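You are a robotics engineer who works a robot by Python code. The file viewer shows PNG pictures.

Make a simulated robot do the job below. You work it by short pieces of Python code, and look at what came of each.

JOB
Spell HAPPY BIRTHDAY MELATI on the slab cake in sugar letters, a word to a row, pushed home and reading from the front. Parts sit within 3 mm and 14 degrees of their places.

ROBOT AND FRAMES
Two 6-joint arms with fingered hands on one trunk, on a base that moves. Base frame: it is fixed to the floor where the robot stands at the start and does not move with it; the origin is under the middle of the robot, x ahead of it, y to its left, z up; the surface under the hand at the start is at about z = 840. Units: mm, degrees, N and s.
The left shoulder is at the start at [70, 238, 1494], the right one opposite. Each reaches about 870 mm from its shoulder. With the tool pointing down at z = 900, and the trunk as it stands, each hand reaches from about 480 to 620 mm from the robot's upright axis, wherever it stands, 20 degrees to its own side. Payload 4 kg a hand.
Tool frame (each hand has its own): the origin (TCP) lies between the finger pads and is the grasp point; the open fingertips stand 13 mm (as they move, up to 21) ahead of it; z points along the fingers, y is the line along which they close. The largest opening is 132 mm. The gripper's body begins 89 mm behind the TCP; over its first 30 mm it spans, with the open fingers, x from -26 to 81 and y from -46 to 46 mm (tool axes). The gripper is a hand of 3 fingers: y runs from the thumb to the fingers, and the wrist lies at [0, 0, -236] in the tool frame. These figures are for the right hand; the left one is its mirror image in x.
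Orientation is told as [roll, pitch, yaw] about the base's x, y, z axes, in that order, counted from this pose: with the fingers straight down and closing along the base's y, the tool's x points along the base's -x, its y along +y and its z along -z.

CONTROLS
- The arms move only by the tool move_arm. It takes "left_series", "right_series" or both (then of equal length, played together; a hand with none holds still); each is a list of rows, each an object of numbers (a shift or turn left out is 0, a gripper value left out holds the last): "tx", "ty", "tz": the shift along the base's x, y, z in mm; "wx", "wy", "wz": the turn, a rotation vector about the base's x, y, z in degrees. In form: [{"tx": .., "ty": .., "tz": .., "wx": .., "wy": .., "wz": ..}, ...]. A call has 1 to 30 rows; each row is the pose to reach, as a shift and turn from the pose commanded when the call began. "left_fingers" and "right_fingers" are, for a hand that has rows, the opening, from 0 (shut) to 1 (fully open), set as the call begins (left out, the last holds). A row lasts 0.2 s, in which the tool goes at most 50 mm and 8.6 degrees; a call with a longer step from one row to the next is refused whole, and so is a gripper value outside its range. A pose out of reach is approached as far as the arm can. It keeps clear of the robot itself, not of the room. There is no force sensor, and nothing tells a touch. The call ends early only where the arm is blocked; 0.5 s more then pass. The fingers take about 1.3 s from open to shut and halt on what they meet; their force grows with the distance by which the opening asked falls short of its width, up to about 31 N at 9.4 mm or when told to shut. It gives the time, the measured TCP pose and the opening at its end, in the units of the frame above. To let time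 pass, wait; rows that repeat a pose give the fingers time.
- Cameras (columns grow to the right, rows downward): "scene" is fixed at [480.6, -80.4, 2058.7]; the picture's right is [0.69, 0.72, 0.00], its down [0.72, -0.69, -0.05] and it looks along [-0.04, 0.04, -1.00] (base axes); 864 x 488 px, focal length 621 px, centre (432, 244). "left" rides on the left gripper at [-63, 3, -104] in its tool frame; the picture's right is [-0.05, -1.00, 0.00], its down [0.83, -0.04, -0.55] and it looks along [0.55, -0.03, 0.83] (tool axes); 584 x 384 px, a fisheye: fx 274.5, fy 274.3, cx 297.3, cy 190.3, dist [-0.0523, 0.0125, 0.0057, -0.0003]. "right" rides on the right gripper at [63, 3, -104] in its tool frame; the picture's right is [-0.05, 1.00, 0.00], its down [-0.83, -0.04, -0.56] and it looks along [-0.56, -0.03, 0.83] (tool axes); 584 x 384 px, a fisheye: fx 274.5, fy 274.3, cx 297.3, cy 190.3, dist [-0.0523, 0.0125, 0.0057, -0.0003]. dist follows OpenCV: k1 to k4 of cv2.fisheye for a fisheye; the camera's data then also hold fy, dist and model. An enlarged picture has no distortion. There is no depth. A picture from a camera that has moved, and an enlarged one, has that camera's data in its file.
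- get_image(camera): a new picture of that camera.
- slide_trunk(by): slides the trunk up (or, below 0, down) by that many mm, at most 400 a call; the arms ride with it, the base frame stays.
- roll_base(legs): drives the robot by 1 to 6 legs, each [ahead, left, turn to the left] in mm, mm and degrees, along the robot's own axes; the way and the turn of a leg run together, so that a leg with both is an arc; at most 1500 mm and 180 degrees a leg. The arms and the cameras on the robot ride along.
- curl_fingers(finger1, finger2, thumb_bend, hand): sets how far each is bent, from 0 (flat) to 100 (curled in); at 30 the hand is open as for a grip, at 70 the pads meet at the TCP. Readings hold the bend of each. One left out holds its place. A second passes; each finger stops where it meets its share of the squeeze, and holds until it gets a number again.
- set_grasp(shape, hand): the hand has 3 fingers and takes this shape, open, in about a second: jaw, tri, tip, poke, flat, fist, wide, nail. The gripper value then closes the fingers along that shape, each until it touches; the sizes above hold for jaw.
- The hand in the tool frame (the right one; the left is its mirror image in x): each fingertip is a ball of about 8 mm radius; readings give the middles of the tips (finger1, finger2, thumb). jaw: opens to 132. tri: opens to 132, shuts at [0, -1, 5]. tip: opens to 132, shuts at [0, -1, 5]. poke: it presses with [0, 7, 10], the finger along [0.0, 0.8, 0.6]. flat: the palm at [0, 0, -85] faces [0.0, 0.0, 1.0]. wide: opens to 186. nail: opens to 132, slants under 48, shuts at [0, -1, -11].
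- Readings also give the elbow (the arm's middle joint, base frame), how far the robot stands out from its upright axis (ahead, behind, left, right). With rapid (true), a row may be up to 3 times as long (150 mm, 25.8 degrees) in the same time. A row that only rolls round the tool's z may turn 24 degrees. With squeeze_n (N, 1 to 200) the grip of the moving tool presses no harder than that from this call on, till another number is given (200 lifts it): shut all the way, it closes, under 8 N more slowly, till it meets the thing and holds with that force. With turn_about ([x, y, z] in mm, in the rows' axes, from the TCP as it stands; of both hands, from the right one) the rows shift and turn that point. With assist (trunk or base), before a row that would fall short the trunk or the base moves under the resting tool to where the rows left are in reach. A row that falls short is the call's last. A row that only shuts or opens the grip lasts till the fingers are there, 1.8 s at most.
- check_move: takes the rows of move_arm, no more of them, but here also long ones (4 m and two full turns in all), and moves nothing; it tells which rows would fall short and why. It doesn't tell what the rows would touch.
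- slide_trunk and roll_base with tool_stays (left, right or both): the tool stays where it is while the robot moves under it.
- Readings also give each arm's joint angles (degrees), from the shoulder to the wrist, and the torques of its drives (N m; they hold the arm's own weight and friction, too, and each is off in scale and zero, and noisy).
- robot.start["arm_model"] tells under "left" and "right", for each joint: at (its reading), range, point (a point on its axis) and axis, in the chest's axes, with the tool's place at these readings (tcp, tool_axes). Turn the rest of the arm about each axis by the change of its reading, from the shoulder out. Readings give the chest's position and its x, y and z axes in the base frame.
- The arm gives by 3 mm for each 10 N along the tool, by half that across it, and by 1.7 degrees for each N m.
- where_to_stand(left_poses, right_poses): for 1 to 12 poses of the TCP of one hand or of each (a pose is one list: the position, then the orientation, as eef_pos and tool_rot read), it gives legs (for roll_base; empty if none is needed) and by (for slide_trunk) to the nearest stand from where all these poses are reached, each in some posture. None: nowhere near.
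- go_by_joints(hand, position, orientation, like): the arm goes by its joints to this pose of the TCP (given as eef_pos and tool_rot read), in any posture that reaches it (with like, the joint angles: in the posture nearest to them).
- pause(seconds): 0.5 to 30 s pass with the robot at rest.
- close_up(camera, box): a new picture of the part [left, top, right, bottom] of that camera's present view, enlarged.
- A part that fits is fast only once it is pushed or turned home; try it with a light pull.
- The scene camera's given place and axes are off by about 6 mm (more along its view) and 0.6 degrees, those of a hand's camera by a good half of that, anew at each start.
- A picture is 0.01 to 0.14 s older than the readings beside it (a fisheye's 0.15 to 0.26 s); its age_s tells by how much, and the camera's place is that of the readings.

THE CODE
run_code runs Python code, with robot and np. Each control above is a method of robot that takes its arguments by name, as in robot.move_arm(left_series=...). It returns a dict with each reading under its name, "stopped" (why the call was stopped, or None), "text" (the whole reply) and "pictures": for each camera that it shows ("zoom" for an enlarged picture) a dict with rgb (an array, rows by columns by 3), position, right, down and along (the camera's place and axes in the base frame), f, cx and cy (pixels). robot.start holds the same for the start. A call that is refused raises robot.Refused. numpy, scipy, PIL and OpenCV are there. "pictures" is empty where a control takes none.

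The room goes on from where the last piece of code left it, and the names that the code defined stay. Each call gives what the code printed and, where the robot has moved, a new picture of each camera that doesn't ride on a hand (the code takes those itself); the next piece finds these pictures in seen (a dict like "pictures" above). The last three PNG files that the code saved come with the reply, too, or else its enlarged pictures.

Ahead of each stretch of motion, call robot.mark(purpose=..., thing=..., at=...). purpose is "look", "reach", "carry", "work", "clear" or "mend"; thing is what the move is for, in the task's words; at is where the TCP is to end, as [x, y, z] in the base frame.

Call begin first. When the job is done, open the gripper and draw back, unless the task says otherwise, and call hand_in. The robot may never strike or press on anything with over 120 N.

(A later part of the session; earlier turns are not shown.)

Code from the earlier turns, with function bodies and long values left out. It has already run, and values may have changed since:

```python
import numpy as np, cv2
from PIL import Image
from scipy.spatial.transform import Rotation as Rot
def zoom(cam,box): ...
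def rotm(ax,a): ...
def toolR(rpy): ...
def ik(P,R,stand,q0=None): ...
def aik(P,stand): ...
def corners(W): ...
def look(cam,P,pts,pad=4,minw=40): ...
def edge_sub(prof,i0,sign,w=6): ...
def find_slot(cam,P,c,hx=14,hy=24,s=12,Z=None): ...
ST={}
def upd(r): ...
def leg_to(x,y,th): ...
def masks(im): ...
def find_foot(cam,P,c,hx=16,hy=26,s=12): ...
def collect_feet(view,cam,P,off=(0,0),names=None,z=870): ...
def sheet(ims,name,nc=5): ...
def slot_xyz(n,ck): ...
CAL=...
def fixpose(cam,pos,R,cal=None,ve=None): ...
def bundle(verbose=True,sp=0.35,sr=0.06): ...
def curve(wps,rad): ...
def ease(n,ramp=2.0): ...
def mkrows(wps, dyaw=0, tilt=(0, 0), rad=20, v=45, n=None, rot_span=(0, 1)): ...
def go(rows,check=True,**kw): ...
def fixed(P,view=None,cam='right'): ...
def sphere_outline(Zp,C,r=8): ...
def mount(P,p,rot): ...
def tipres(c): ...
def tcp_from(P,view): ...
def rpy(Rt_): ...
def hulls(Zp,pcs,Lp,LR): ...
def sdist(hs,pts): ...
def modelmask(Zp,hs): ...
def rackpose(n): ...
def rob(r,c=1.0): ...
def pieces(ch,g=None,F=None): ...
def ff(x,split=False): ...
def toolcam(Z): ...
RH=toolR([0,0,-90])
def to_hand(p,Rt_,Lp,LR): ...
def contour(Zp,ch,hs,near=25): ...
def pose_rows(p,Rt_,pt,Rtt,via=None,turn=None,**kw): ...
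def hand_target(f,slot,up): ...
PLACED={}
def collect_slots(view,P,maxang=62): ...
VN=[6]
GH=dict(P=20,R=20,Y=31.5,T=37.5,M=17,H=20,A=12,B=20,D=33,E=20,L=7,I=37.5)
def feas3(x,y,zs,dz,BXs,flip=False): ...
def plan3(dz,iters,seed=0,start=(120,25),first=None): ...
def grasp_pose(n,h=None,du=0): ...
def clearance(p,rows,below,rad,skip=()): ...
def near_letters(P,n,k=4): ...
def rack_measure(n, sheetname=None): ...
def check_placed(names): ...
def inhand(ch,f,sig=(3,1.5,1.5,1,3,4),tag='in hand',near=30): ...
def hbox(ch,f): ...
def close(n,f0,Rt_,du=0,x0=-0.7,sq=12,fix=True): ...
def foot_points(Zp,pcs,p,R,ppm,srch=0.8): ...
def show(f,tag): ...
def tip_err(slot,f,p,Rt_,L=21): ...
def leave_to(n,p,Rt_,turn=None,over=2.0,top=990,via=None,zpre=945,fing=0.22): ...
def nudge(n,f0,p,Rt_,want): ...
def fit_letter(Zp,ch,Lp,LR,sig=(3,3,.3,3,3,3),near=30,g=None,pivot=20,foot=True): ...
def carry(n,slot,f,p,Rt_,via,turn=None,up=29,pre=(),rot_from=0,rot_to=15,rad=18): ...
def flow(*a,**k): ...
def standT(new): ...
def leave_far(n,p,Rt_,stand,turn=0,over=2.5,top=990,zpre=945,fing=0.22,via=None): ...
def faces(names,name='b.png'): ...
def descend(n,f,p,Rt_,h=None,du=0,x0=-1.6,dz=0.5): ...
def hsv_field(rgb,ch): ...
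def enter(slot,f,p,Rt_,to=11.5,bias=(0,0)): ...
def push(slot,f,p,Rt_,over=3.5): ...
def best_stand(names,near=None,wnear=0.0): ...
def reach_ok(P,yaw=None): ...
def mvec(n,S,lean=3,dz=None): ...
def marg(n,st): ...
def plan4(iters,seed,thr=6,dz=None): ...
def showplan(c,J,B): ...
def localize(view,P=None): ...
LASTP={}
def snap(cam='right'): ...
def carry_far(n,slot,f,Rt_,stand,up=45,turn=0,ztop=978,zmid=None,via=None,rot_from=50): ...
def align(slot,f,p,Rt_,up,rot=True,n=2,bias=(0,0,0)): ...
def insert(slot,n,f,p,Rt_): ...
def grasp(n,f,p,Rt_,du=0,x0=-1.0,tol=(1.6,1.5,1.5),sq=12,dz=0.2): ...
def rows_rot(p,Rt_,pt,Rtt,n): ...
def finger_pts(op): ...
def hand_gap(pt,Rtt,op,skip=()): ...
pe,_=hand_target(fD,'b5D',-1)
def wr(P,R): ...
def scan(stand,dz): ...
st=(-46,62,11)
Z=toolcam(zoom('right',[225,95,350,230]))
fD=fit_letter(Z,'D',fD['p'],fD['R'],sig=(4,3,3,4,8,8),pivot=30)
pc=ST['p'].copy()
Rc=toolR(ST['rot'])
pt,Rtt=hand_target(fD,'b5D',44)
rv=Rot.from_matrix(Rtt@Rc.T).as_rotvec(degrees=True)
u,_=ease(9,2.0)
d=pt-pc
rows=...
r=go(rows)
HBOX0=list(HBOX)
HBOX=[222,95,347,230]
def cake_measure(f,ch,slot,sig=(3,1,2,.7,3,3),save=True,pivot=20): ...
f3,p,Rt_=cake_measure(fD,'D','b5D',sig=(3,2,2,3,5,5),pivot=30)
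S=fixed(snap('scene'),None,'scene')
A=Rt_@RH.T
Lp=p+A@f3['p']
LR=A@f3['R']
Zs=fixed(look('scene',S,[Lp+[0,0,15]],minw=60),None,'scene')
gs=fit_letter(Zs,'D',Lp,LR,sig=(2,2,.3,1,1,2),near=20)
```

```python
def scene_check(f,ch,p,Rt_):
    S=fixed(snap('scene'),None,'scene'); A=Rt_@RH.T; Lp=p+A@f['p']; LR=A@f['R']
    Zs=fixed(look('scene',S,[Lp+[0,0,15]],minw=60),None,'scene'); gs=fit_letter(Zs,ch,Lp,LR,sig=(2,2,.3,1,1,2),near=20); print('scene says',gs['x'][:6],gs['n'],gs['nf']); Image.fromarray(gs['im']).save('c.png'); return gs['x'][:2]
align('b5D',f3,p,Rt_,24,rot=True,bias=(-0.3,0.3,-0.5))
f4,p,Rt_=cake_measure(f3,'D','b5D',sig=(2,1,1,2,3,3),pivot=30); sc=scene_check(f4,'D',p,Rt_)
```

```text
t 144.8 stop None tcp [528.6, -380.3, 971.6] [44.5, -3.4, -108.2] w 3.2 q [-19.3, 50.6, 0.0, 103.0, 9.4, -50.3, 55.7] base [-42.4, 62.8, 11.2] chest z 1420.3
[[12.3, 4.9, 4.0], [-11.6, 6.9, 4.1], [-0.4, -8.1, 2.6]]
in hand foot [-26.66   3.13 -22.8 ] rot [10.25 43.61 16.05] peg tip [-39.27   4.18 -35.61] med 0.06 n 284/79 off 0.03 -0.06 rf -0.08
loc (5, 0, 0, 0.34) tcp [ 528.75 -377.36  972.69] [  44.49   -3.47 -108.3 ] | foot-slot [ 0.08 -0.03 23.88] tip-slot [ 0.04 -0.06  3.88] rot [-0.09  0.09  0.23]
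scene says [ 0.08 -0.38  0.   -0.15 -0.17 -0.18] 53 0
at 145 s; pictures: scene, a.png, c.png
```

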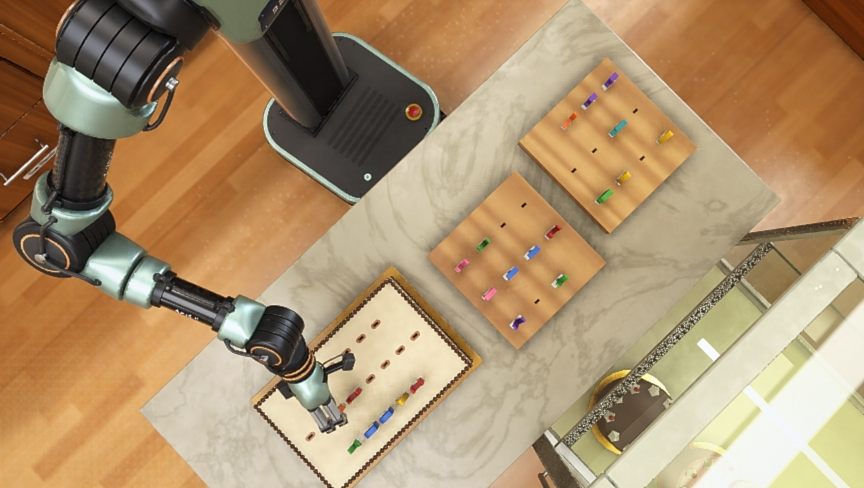

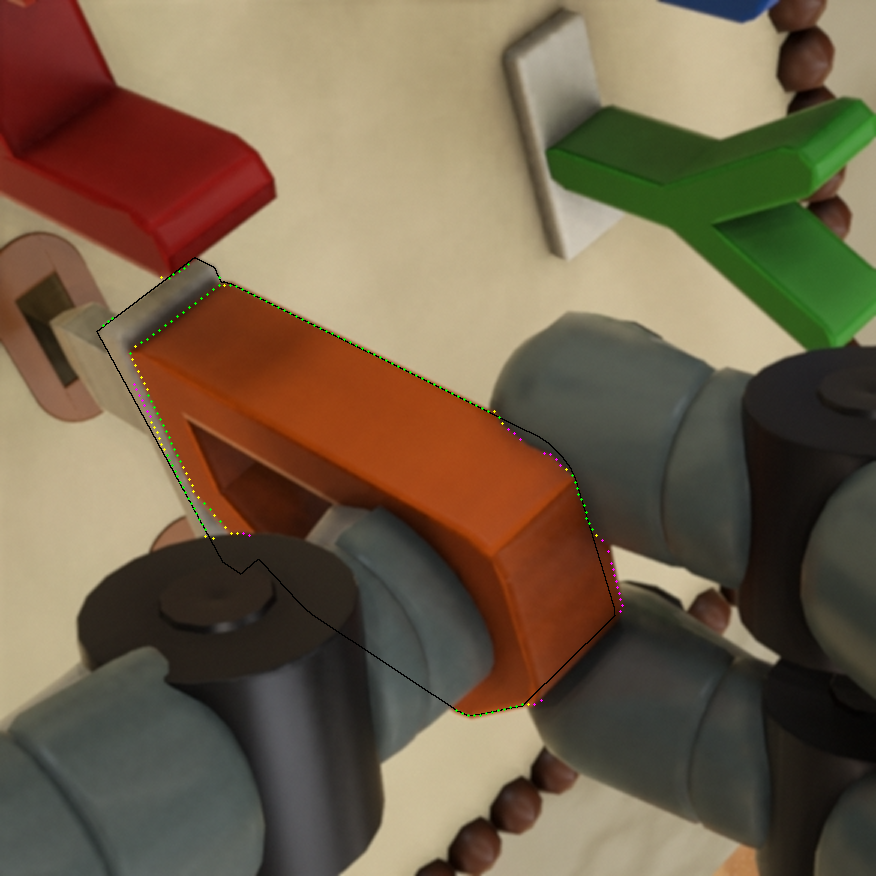

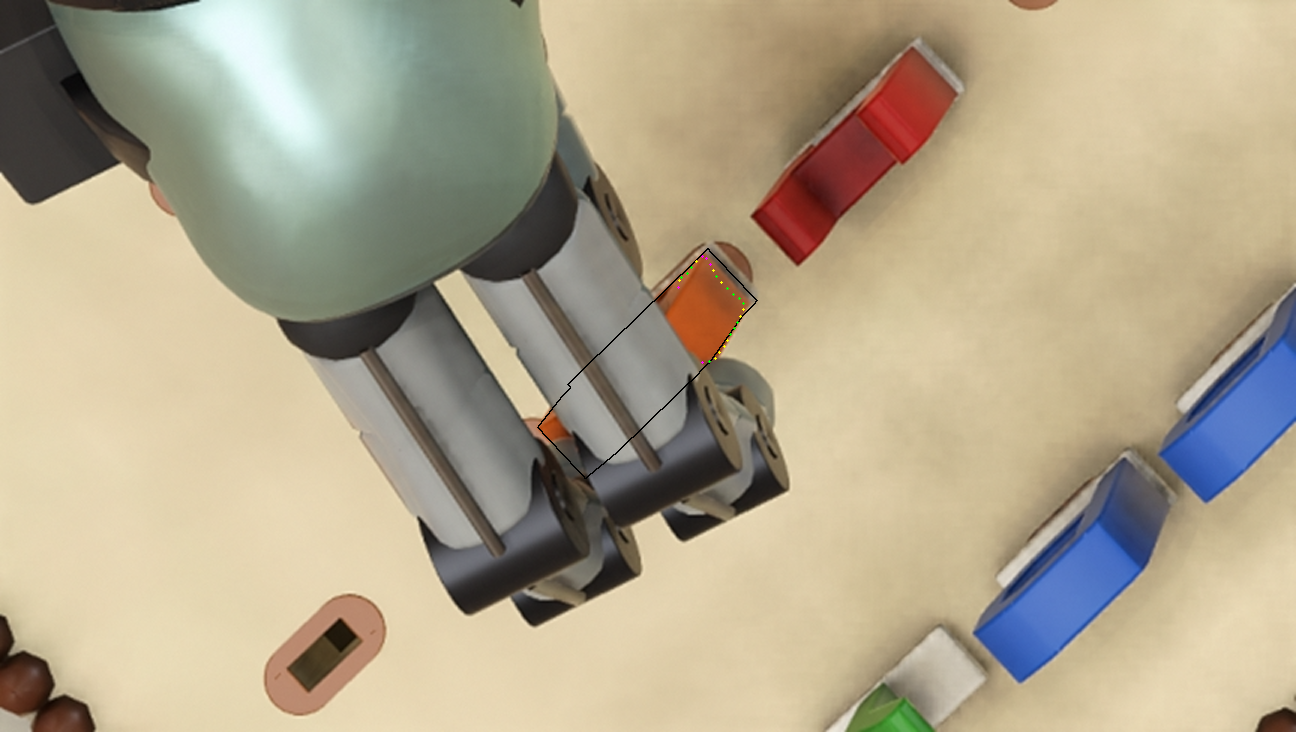

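```python
p_prev=p.copy(); robot.mark(purpose='work',thing='letter D',at=(p-[0,0,25]).tolist())
r=go([dict(tx=0,ty=0.1,tz=-z) for z in (2.5,5,7.5,10,13)]); print(r['right_fingertips'],r['right_joint torques'])
f5,p,Rt_=cake_measure(f4,'D','b5D',sig=(2,1,1,2,3,3),pivot=30); print('moved',p-p_prev)
```

```text
t 146.2 stop None tcp [528.4, -379.2, 958.9] [44.5, -3.4, -108.3] w 3.2 q [-18.5, 48.1, 0.0, 101.0, 8.1, -49.0, 54.0] base [-42.4, 62.8, 11.2] chest z 1420.3
[[12.3, 4.9, 4.0], [-11.6, 6.9, 4.1], [-0.4, -8.1, 2.6]] [2.96, 6.39, -0.67, 3.52, -0.36, 0.45, 0.04]
in hand foot [-26.26   2.88 -23.27] rot [ 9.9  42.76 16.21] peg tip [-38.66   3.86 -36.28] med 0.11 n 269/79 off 0.01 -0.03 rf -0.04
loc (3, 0, 0, 0.33) tcp [ 528.98 -377.93  960.03] [  44.54   -3.47 -108.28] | foot-slot [ 0.88 -1.09 11.18] tip-slot [ 1.13 -1.3  -8.81] rot [-0.62 -0.73  0.31]
moved [  0.23  -0.58 -12.66]
at 146 s; pictures: scene, a.png
```

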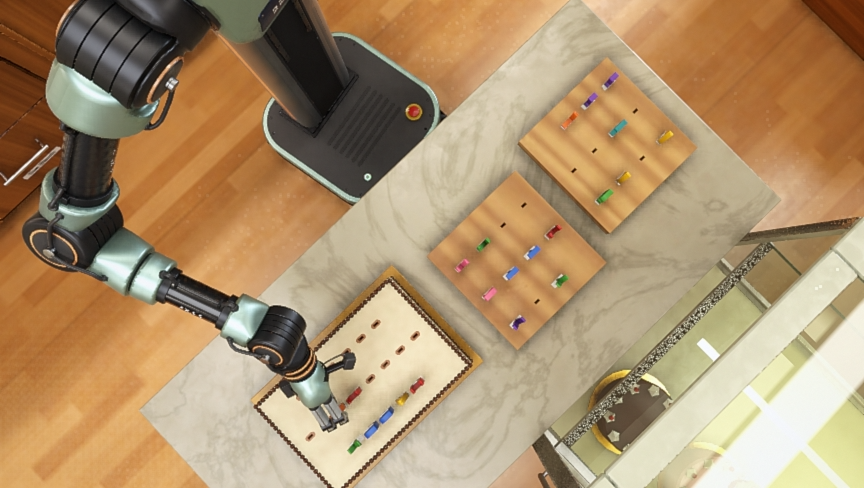

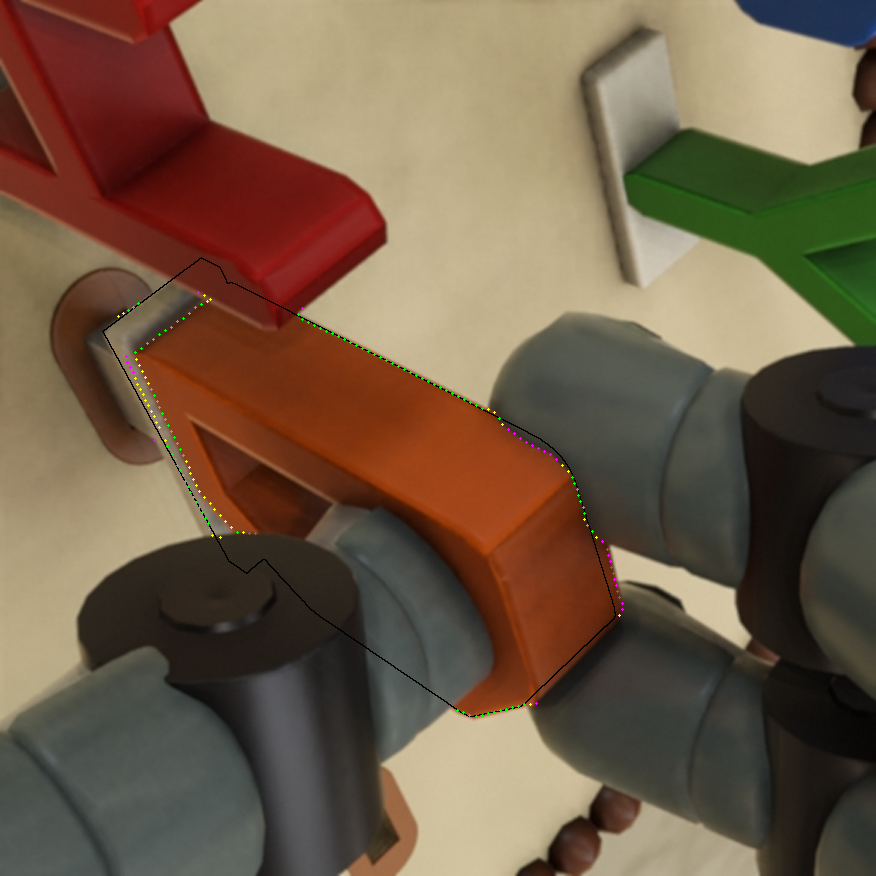

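```python
p_prev=p.copy(); r=go([dict(tx=-0.3,ty=0.4,tz=-z) for z in (3,6,9,12,15,15)]); print(r['right_fingertips'],r['right_joint torques'])
f6,p,Rt_=cake_measure(f5,'D','b5D',sig=(2,1,1,2,3,3),pivot=30); print('moved',p-p_prev)
Z=zoom('right',[205,105,285,185]); Image.fromarray(Z['rgb']).save('b.png')
```

```text
t 147.9 stop None tcp [529.8, -378.1, 946.2] [44.7, -3.5, -108.2] w 0.8 q [-17.6, 45.2, 0.0, 98.7, 6.5, -47.4, 52.2] base [-42.4, 62.8, 11.2] chest z 1419.8
[[11.9, 4.9, 3.9], [-11.6, 6.9, 4.1], [-0.7, -6.5, 2.5]] [1.73, 5.92, -0.46, 2.89, 0.07, -0.12, 0.08]
in hand foot [-28.74   1.28 -20.35] rot [ 7.86 52.77 12.18] peg tip [-43.15   1.76 -31.12] med 0.16 n 184/29 off -0.24 -0.06 rf -0.19
loc (4, 0, 0, 0.28) tcp [ 528.83 -376.84  947.  ] [  44.76   -3.6  -108.22] | foot-slot [-3.78 -0.34 -1.4 ] tip-slot [ -6.8   -0.09 -21.17] rot [ 0.33  8.71 -4.44]
moved [ -0.15   1.09 -13.03]
at 148 s; pictures: scene, a.png, b.png
```

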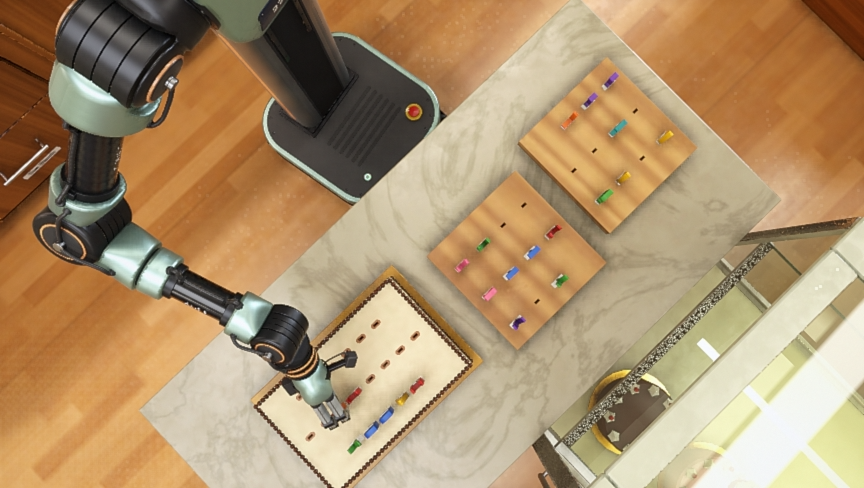

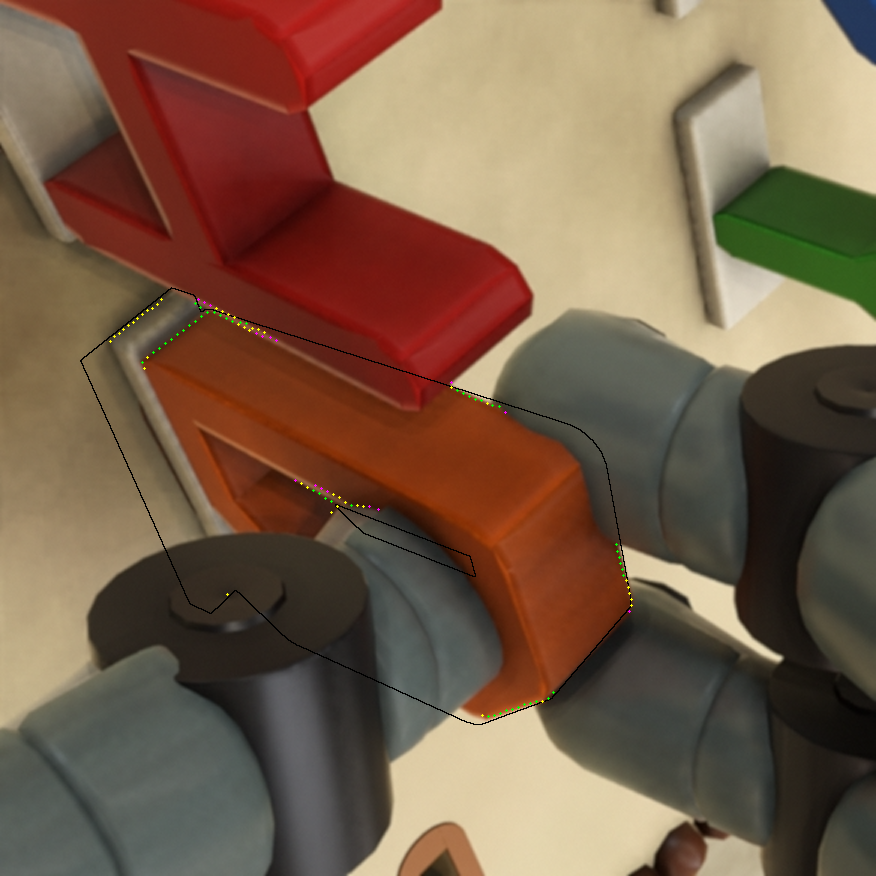

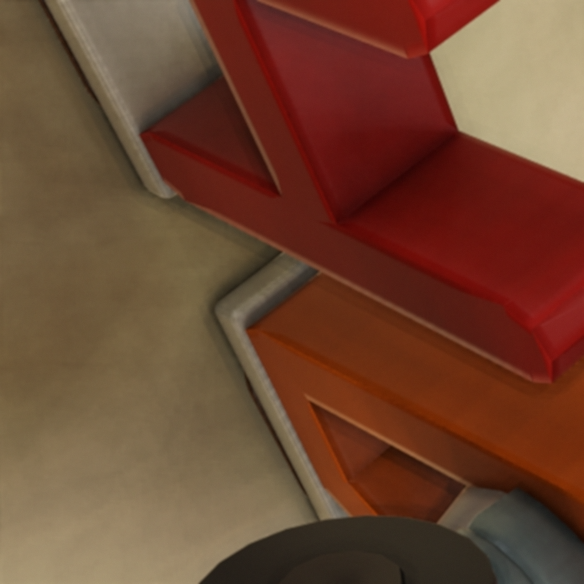

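```python
PLACED['b5D']='D'; HBOX=list(HBOX0)
print(hand_gap(p,Rt_,25,skip=('b5D',)))
for s in (0,8,16,30): print(s,hand_gap(p+[-s*.7,0,s*.7+1],Rt_,25))
robot.mark(purpose='clear',thing='letter D',at=(p+[-24,0,40]).tolist())
rows=[dict(tx=0,ty=0,tz=1.5),dict(tx=-1,ty=0,tz=2),dict(tx=-7,ty=0,tz=7),dict(tx=-16,ty=0,tz=19),dict(tx=-22,ty=3,tz=36),dict(tx=-24,ty=8,tz=52)]
r=go(rows,right_fingers=0.25); print(r['right_fingertips'])
P=snap(); Image.fromarray(P['rgb']).resize((1168,768),Image.LANCZOS).save('a.png')
Z=zoom('right',[190,20,340,170]); Image.fromarray(Z['rgb']).resize((876,876),Image.LANCZOS).save('b.png')
```

```text
{'cake': 7.6, 'b4H': 15.6}
0 {'cake': 8.6, 'b4H': 15.6, 'b5D': -1.6}
8 {'cake': 14.2, 'b4H': 17.7, 'b5D': 4.0}
16 {'cake': 19.8, 'b5D': 9.6}
30 {'cake': 29.6, 'b5D': 19.4}
t 149.4 stop None tcp [504.4, -372.6, 994.0] [44.5, -3.4, -108.3] w 33.7 q [-27.3, 60.1, 0.0, 111.3, 8.9, -52.6, 68.0] base [-42.4, 62.8, 11.2] chest z 1420.3
[[12.0, 25.3, 5.2], [-11.4, 24.1, 4.4], [0.4, -26.8, 4.6]]
at 149 s; pictures: scene, a.png, b.png
```

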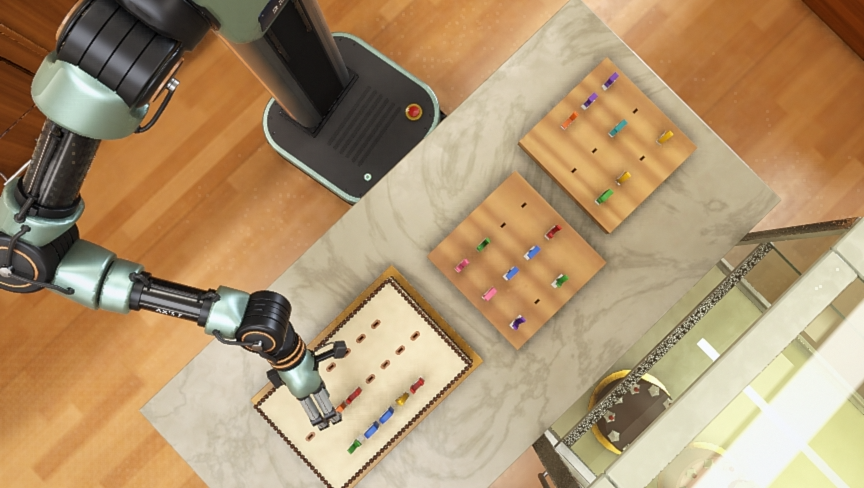

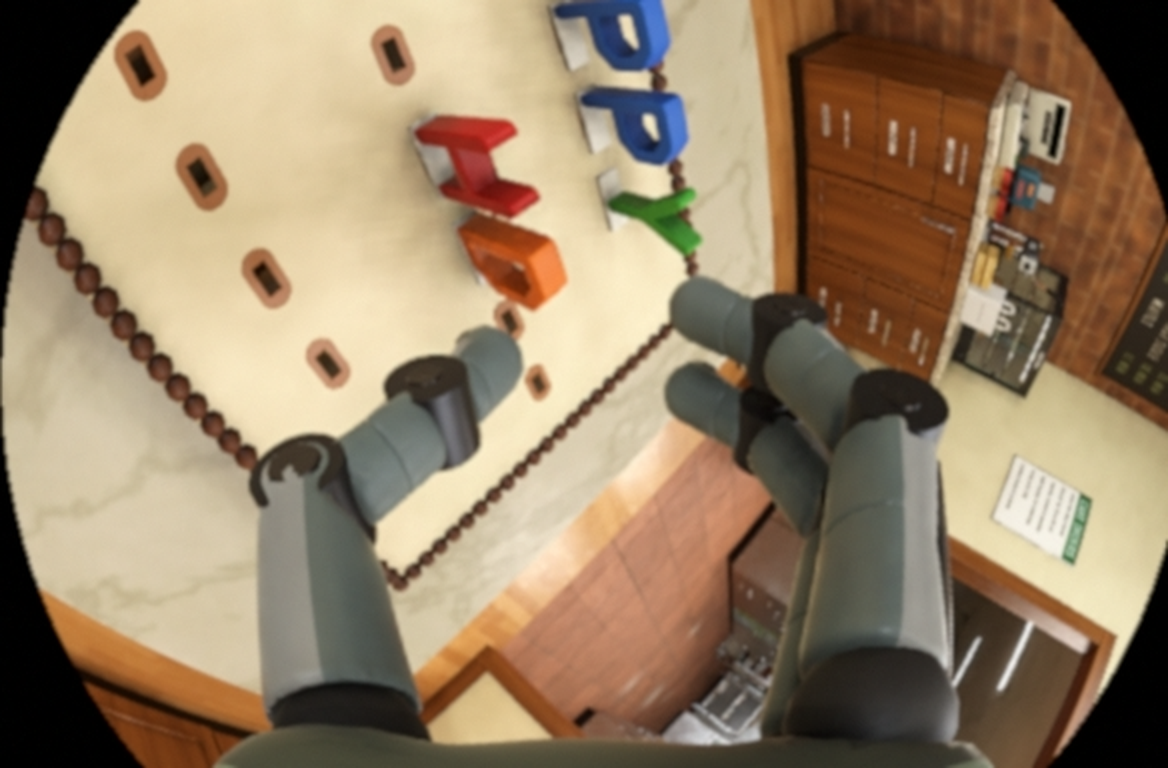

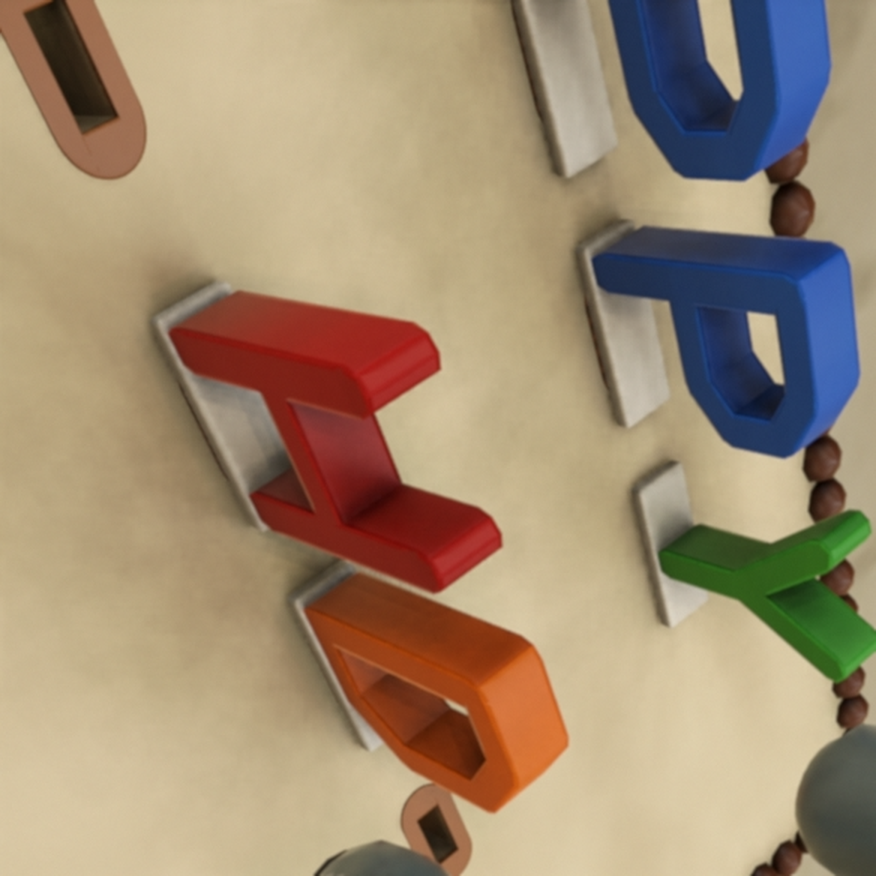

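```python
def flow2(p,Rt_,pt,Rtt,via,turn,n,tilt_span=(0,.5),rad=20):
    D=Rtt@Rt_.T; dy=np.degrees(2*np.arctan2(*Rot.from_matrix(D).as_quat()[[2,3]])); dy+=360*round((turn-dy)/360)
    T0=Rot.from_matrix(rotm([0,0,1],-dy)@D).as_rotvec()      # untilt, taken before the yaw
    pts,s=curve([[0,0,0]]+[np.array(w)-p for w in via]+[np.array(pt)-p],rad)
    u=np.linspace(0,1,400); wt=np.clip((u-tilt_span[0])/(tilt_span[1]-tilt_span[0]),0,1)
    Rs=Rot.from_rotvec(np.outer(u*np.radians(dy),[0,0,1]))*Rot.from_rotvec(np.outer(wt,T0)); a=np.r_[0,np.cumsum(np.degrees((Rs[1:]*Rs[:-1].inv()).magnitude()))]
    n=max(n,int(np.ceil(a[-1]/8.3))); rows=[]; prev=np.zeros(3)
    for k in range(1,n+1):
        ui=np.interp(k*a[-1]/n,a,u); wi=np.interp(ui,u,wt); v=(Rot.from_rotvec([0,0,np.radians(dy*ui)])*Rot.from_rotvec(T0*wi)).as_rotvec(degrees=True); m=np.linalg.norm(v)
        if m>90 and v@prev<0: v=v*(1-360/m)
        prev=v; e=k/n; e=1-(1-e)**1.4; q=[np.interp(e*s[-1],s,pts[:,j]) for j in range(3)]
        rows.append(dict(tx=float(q[0]),ty=float(q[1]),tz=float(q[2]),wx=float(v[0]),wy=float(v[1]),wz=float(v[2])))
    return rows
GH['T']=38.0
pc=ST['p'].copy(); Rc=toolR(ST['rot']); pt,Rtt=grasp_pose('T1'); pt[2]=945
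rows=flow2(pc,Rc,pt,Rtt,[[530,-200,998],[562,-40,972]],198,20,tilt_span=(0,.35)); print(len(rows),clearance(pc,rows,20,55))
robot.mark(purpose='reach',thing='letter T',at=pt.tolist())
go(rows,right_fingers=0.22)
f,p,Rt_=rack_measure('T1'); faces(['M','N'] if False else ['M','Y2'],'c.png')
```

```text
26 (11.0, 'R')
t 155.1 stop None tcp [568.9, 23.6, 945.9] [0.2, 0.4, 90.1] w 28.7 q [35.3, -9.4, 0.0, 60.3, -7.8, -96.1, -164.4] base [-42.4, 62.8, 11.2] chest z 1420.6
rack foot [  0.31   2.32 -72.63] rot [-0.5   0.06  0.61] peg tip [  0.29   2.16 -90.63] med 0.04 n 388/143 off -0.02 0.14 rf 0.08
loc (0, 9, 0, 1.19) [-0.7  -0.5  -1.01  0.01  0.04 -0.16] tcp [568.96  23.89 945.3 ] [ 0.16  0.33 90.01] fit shift [ 0.05  1.05 -0.21 -0.18 -0.1   0.63]
at 155 s; pictures: scene, a.png, c.png
```

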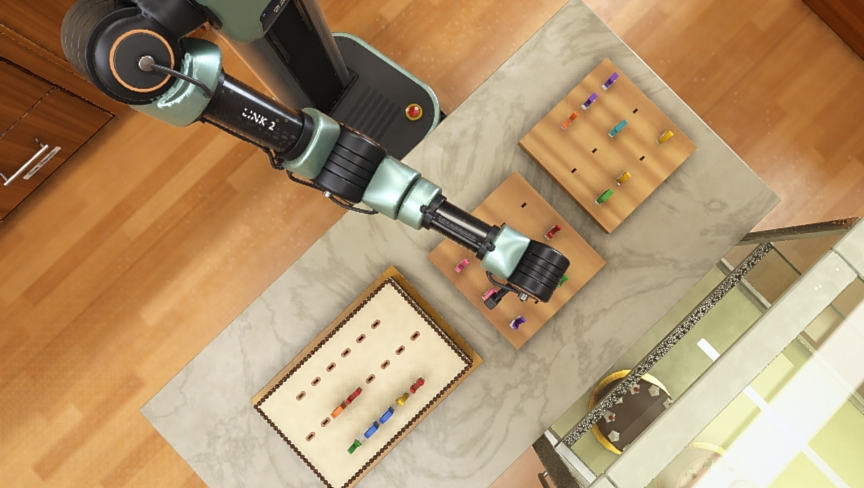

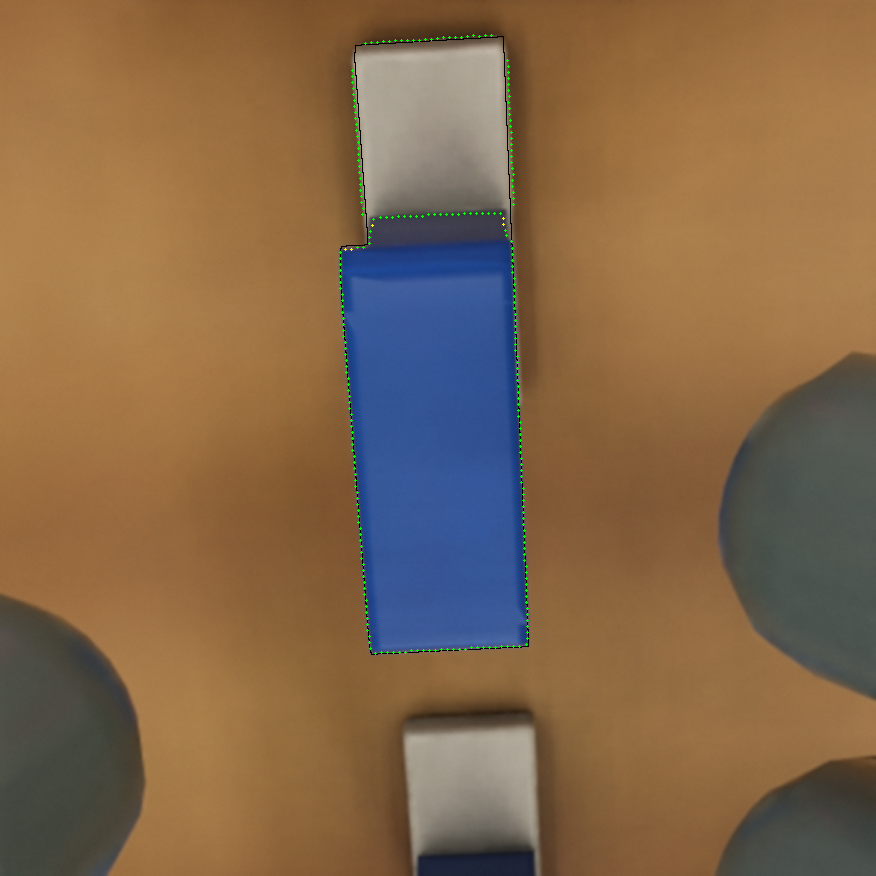

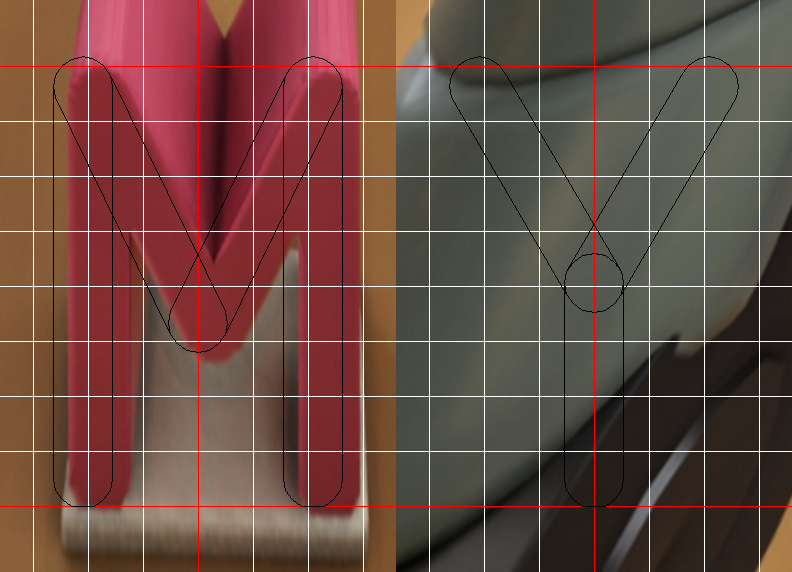

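```python
GH['M']=18.5
def test_lift(n,f1,h=11):
    robot.mark(purpose='carry',thing='letter '+n[0],at=(ST['p']+[0,0,h]).tolist())
    r=go([dict(tx=0,ty=0,tz=z) for z in (h*.3,h*.7,h)]); print(r['right_fingertips'])
    f2=inhand(n[0],f1,sig=(3,1,1,1,5,4),tag='half out'); Image.fromarray(f2['im']).save('b.png'); return f2
f1,p,Rt_=grasp('T1',f,p,Rt_,x0=-0.8,tol=(1.5,0.9,0.8),dz=0.0)
f2=test_lift('T1',f1)
```

```text
t 156.3 stop None tcp [569.9, 21.9, 914.8] [0.3, 0.3, 89.9] w 28.7 q [35.2, -8.8, 0.0, 55.1, -7.4, -90.7, -163.8] base [-42.4, 62.8, 11.2] chest z 1420.6
rack foot [ -0.24   0.3  -43.99] rot [-0.49  0.14  0.1 ] peg tip [ -0.29   0.15 -61.99] med 0.03 n 423/143 off -0.02 0.12 rf 0.08
loc (0, 9, 0, 0.61) [ 0.23  0.81  0.7   0.02 -0.02  0.01] tcp [568.52  22.26 916.64] [ 0.16  0.3  89.98] fit shift [-0.12  0.49 -0.24 -0.2  -0.02  0.08]
nudge [ 0.56  0.3  -1.49]
t 156.8 stop None tcp [568.7, 20.7, 915.2] [0.3, 0.3, 89.9] w 28.7 q [35.1, -8.8, 0.0, 55.1, -7.4, -90.6, -163.8] base [-42.4, 62.8, 11.2] chest z 1420.6
rack foot [ -0.62  -0.05 -42.9 ] rot [-0.41  0.13  0.13] peg tip [ -0.66  -0.18 -60.9 ] med 0.03 n 430/143 off 0.01 0.14 rf 0.05
loc (0, 9, 0, 0.37) [ 0.51 -0.2   0.01  0.02  0.01 -0.05] tcp [568.06  22.18 915.8 ] [ 0.25  0.34 89.97] fit shift [-0.02  0.2   0.01 -0.07 -0.12  0.1 ]
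t 158.3 stop None tcp [568.9, 20.7, 915.2] [0.3, 0.3, 89.9] w 5.5 q [35.1, -8.8, 0.0, 55.1, -7.4, -90.6, -163.8] base [-42.4, 62.8, 11.2] chest z 1420.6
[[11.6, 12.3, 5.1], [-12.6, 11.0, 5.0], [0.2, -10.9, 4.4]]
shut foot [ -1.1   -1.13 -42.72] rot [-0.86  0.82 -3.91] peg tip [ -1.37  -1.39 -60.72] med 0.05 n 211/103 off 0.04 0.18 rf 0.13
t 159.2 stop None tcp [567.8, 22.0, 924.7] [0.2, 0.3, 89.9] w 5.5 q [34.9, -9.0, 0.0, 57.3, -7.5, -92.6, -164.0] base [-42.4, 62.8, 11.2] chest z 1420.6
[[11.5, 12.0, 5.0], [-11.4, 11.6, 5.8], [0.2, -10.9, 4.4]]
half out foot [ -0.73   0.06 -41.9 ] rot [ 0.38  1.72 -3.94] peg tip [ -1.27   0.2  -59.89] med 0.04 n 196/103 off 0.04 0.14 rf 0.10
at 159 s; pictures: scene, a.png, b.png
```

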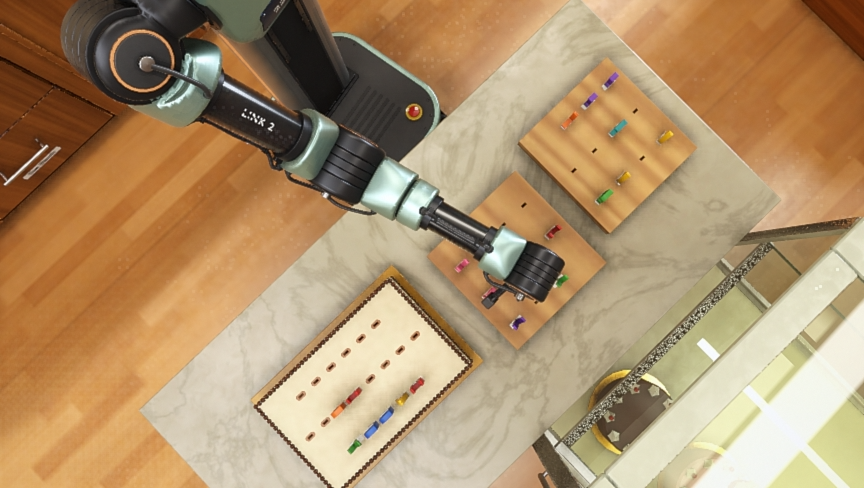

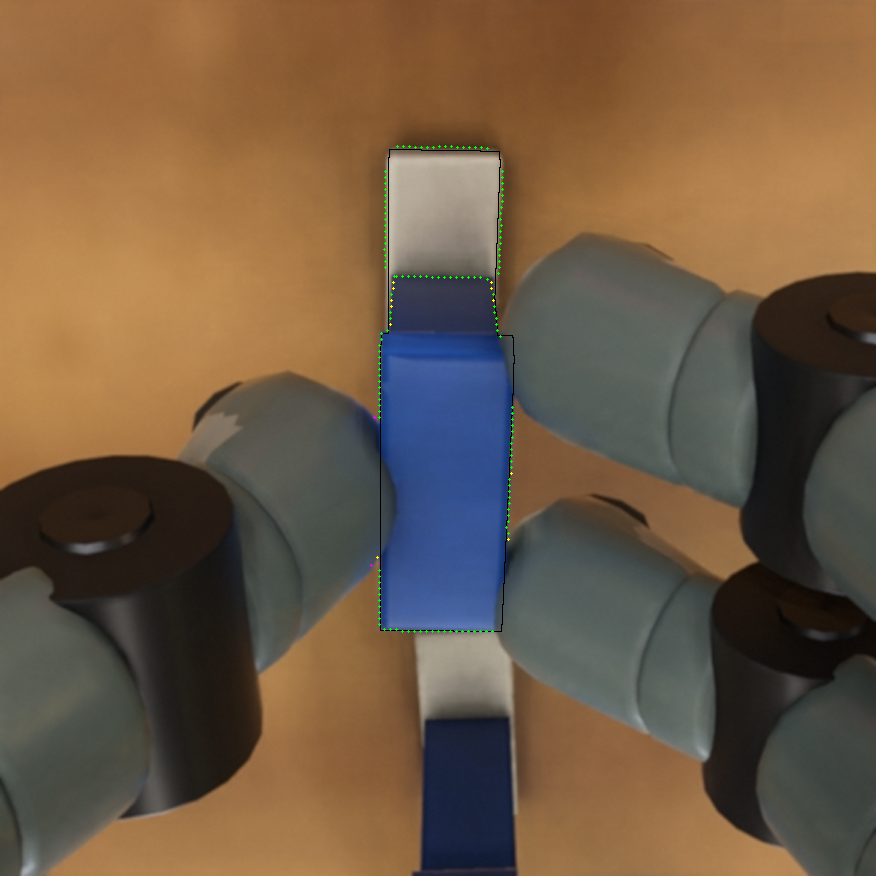

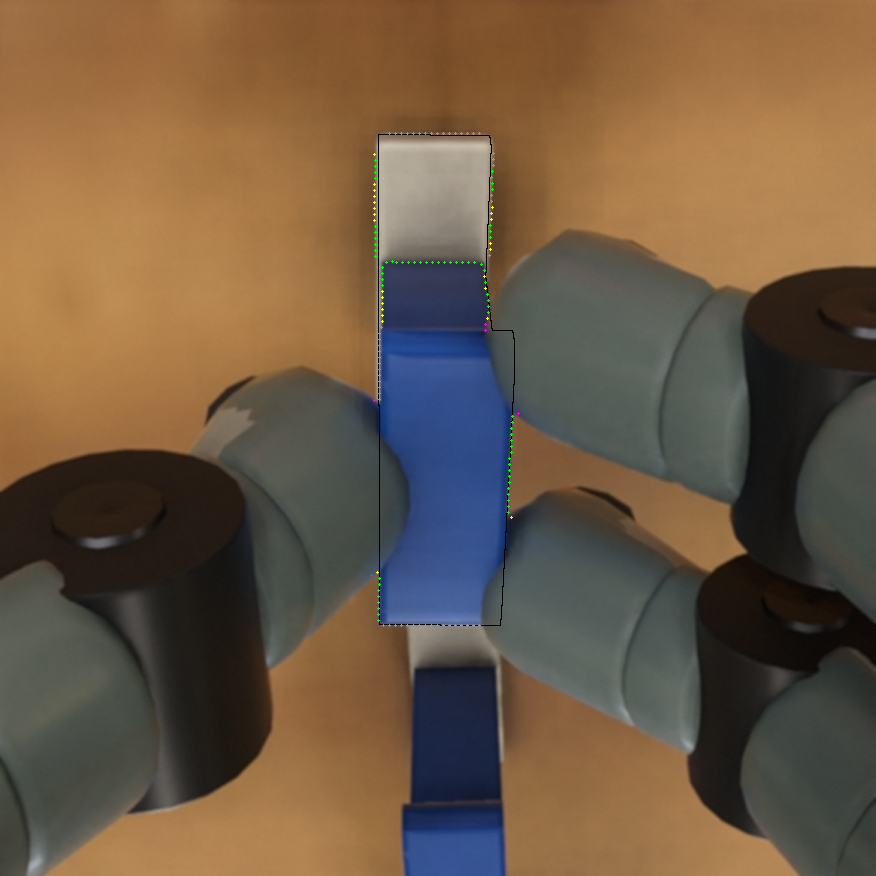

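```python
pc=ST['p'].copy()
carry('T1','b3T',f2,pc,Rt_,[[pc[0],pc[1],1000],[None,-230,1000]],turn=-180,rot_from=55,rot_to=12,rad=14,up=27)
f3,p,Rt_=cake_measure(f2,'T','b3T',sig=(3,1,1.0,1,5,5)); Image.fromarray(f3['im']).save('b.png')
def good(f): return f['med']<0.12 and f['n']>110 and abs(Rot.from_matrix(f['R']).as_rotvec(degrees=True)[1])<11
if good(f3): ok,f,p,Rt_,short=insert('b3T','T1',f3,p,Rt_)
```

```text
rows 26 clear letter (18.8, 'R') fingers (71.2, 'R')
t 164.7 stop None tcp [526.2, -300.6, 984.5] [1.1, -0.5, -86.3] w 5.5 q [16.1, 36.3, 0.0, 84.5, 34.9, -100.5, 4.0] base [-42.4, 62.8, 11.2] chest z 1421.2
[[11.5, 12.0, 5.0], [-11.4, 11.6, 5.8], [0.2, -10.9, 4.4]]
in hand foot [ -1.25   0.56 -41.74] rot [ 1.24  2.43 -3.85] peg tip [ -2.     0.97 -59.72] med 0.05 n 130/80 off -0.02 -0.05 rf -0.03
loc (7, 0, 0, 0.26) tcp [ 525.45 -295.23  984.74] [  1.1   -0.54 -86.31] | foot-slot [-1.51  4.94 29.24] tip-slot [-1.97  5.18  9.25] rot [0.69 1.34 0.09]
t 165.6 stop None tcp [526.2, -306.0, 978.5] [1.1, -0.5, -86.2] w 5.5 q [16.1, 36.4, 0.0, 83.2, 34.8, -99.5, 3.1] base [-42.4, 62.8, 11.2] chest z 1421.2
[[11.5, 12.0, 5.0], [-11.4, 11.6, 5.8], [0.2, -10.9, 4.4]]
in hand foot [ -1.25   0.67 -41.45] rot [ 1.61  2.39 -3.79] peg tip [ -1.98   1.2  -59.43] med 0.03 n 149/84 off -0.03 0.01 rf -0.01
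loc (6, 0, 0, 0.17) tcp [ 526.79 -304.53  978.52] [  1.08  -0.57 -86.17] | foot-slot [-0.19 -4.25 23.31] tip-slot [-0.65 -3.89  3.32] rot [1.03 1.33 0.3 ]
t 166.3 stop None tcp [529.1, -301.4, 976.7] [1.1, -0.5, -86.2] w 5.5 q [16.4, 35.7, 0.0, 83.1, 34.0, -99.5, 3.1] base [-42.4, 62.8, 11.2] chest z 1421.2
[[11.5, 12.0, 5.0], [-11.4, 11.6, 5.8], [0.2, -10.9, 4.4]]
in hand foot [ -1.29   0.67 -41.45] rot [ 1.57  2.47 -3.59] peg tip [ -2.05   1.19 -59.43] med 0.05 n 148/73 off -0.03 0.03 rf 0.04
loc (7, 0, 0, 0.16) tcp [ 528.3  -302.54  977.68] [  1.12  -0.66 -86.18] | foot-slot [ 1.31 -2.34 22.47] tip-slot [ 0.83 -2.03  2.48] rot [0.89 1.36 0.48]
t 167.7 stop None tcp [527.8, -300.5, 965.9] [1.1, -0.6, -86.2] w 5.4 q [16.2, 34.7, 0.0, 81.8, 33.0, -98.2, 2.5] base [-42.4, 62.8, 11.2] chest z 1421.2
[[11.5, 12.0, 5.0], [-11.4, 11.6, 5.8], [0.2, -10.9, 4.4]] [8.97, 5.66, -0.69, 4.42, -0.05, -0.02, 0.0]
in hand foot [ -1.31   0.21 -41.52] rot [ 1.21  2.4  -4.09] peg tip [ -2.05   0.61 -59.5 ] med 0.05 n 130/83 off -0.02 0.03 rf 0.05
loc (7, 0, 0, 0.1) tcp [ 527.73 -298.99  966.81] [  1.04  -0.66 -86.18] | foot-slot [ 0.7   0.73 11.53] tip-slot [ 0.23  0.92 -8.46] rot [ 0.54  1.36 -0.01]
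asked [-0.88  2.06] -10.97463175196981 moved [ -0.57   3.55 -10.88]
t 169.2 stop None tcp [526.0, -301.3, 953.5] [1.3, -0.8, -86.1] w 5.6 q [15.7, 33.9, 0.0, 80.4, 32.0, -96.3, 1.7] base [-42.5, 62.8, 11.2] chest z 1421.7
[[11.1, 12.7, 3.9], [-12.0, 10.3, 5.5], [0.2, -10.9, 4.4]] [7.24, 4.94, -0.54, 3.32, 0.33, 0.15, -0.03]
in hand foot [ -0.79   0.14 -40.97] rot [ 1.37  1.19 -4.32] peg tip [ -1.15   0.58 -58.96] med 0.06 n 129/82 off 0.00 0.04 rf 0.03
loc (8, 0, 0, 0.17) tcp [ 526.14 -299.13  953.72] [  1.24  -0.74 -86.15] | foot-slot [-0.16  0.51 -1.  ] tip-slot [ -0.14   0.75 -20.99] rot [ 0.68 -0.06 -0.21]
moved [ -1.59  -0.14 -13.09] short 2.945922536125636
HOME
at 169 s; pictures: scene, b.png, a.png
```

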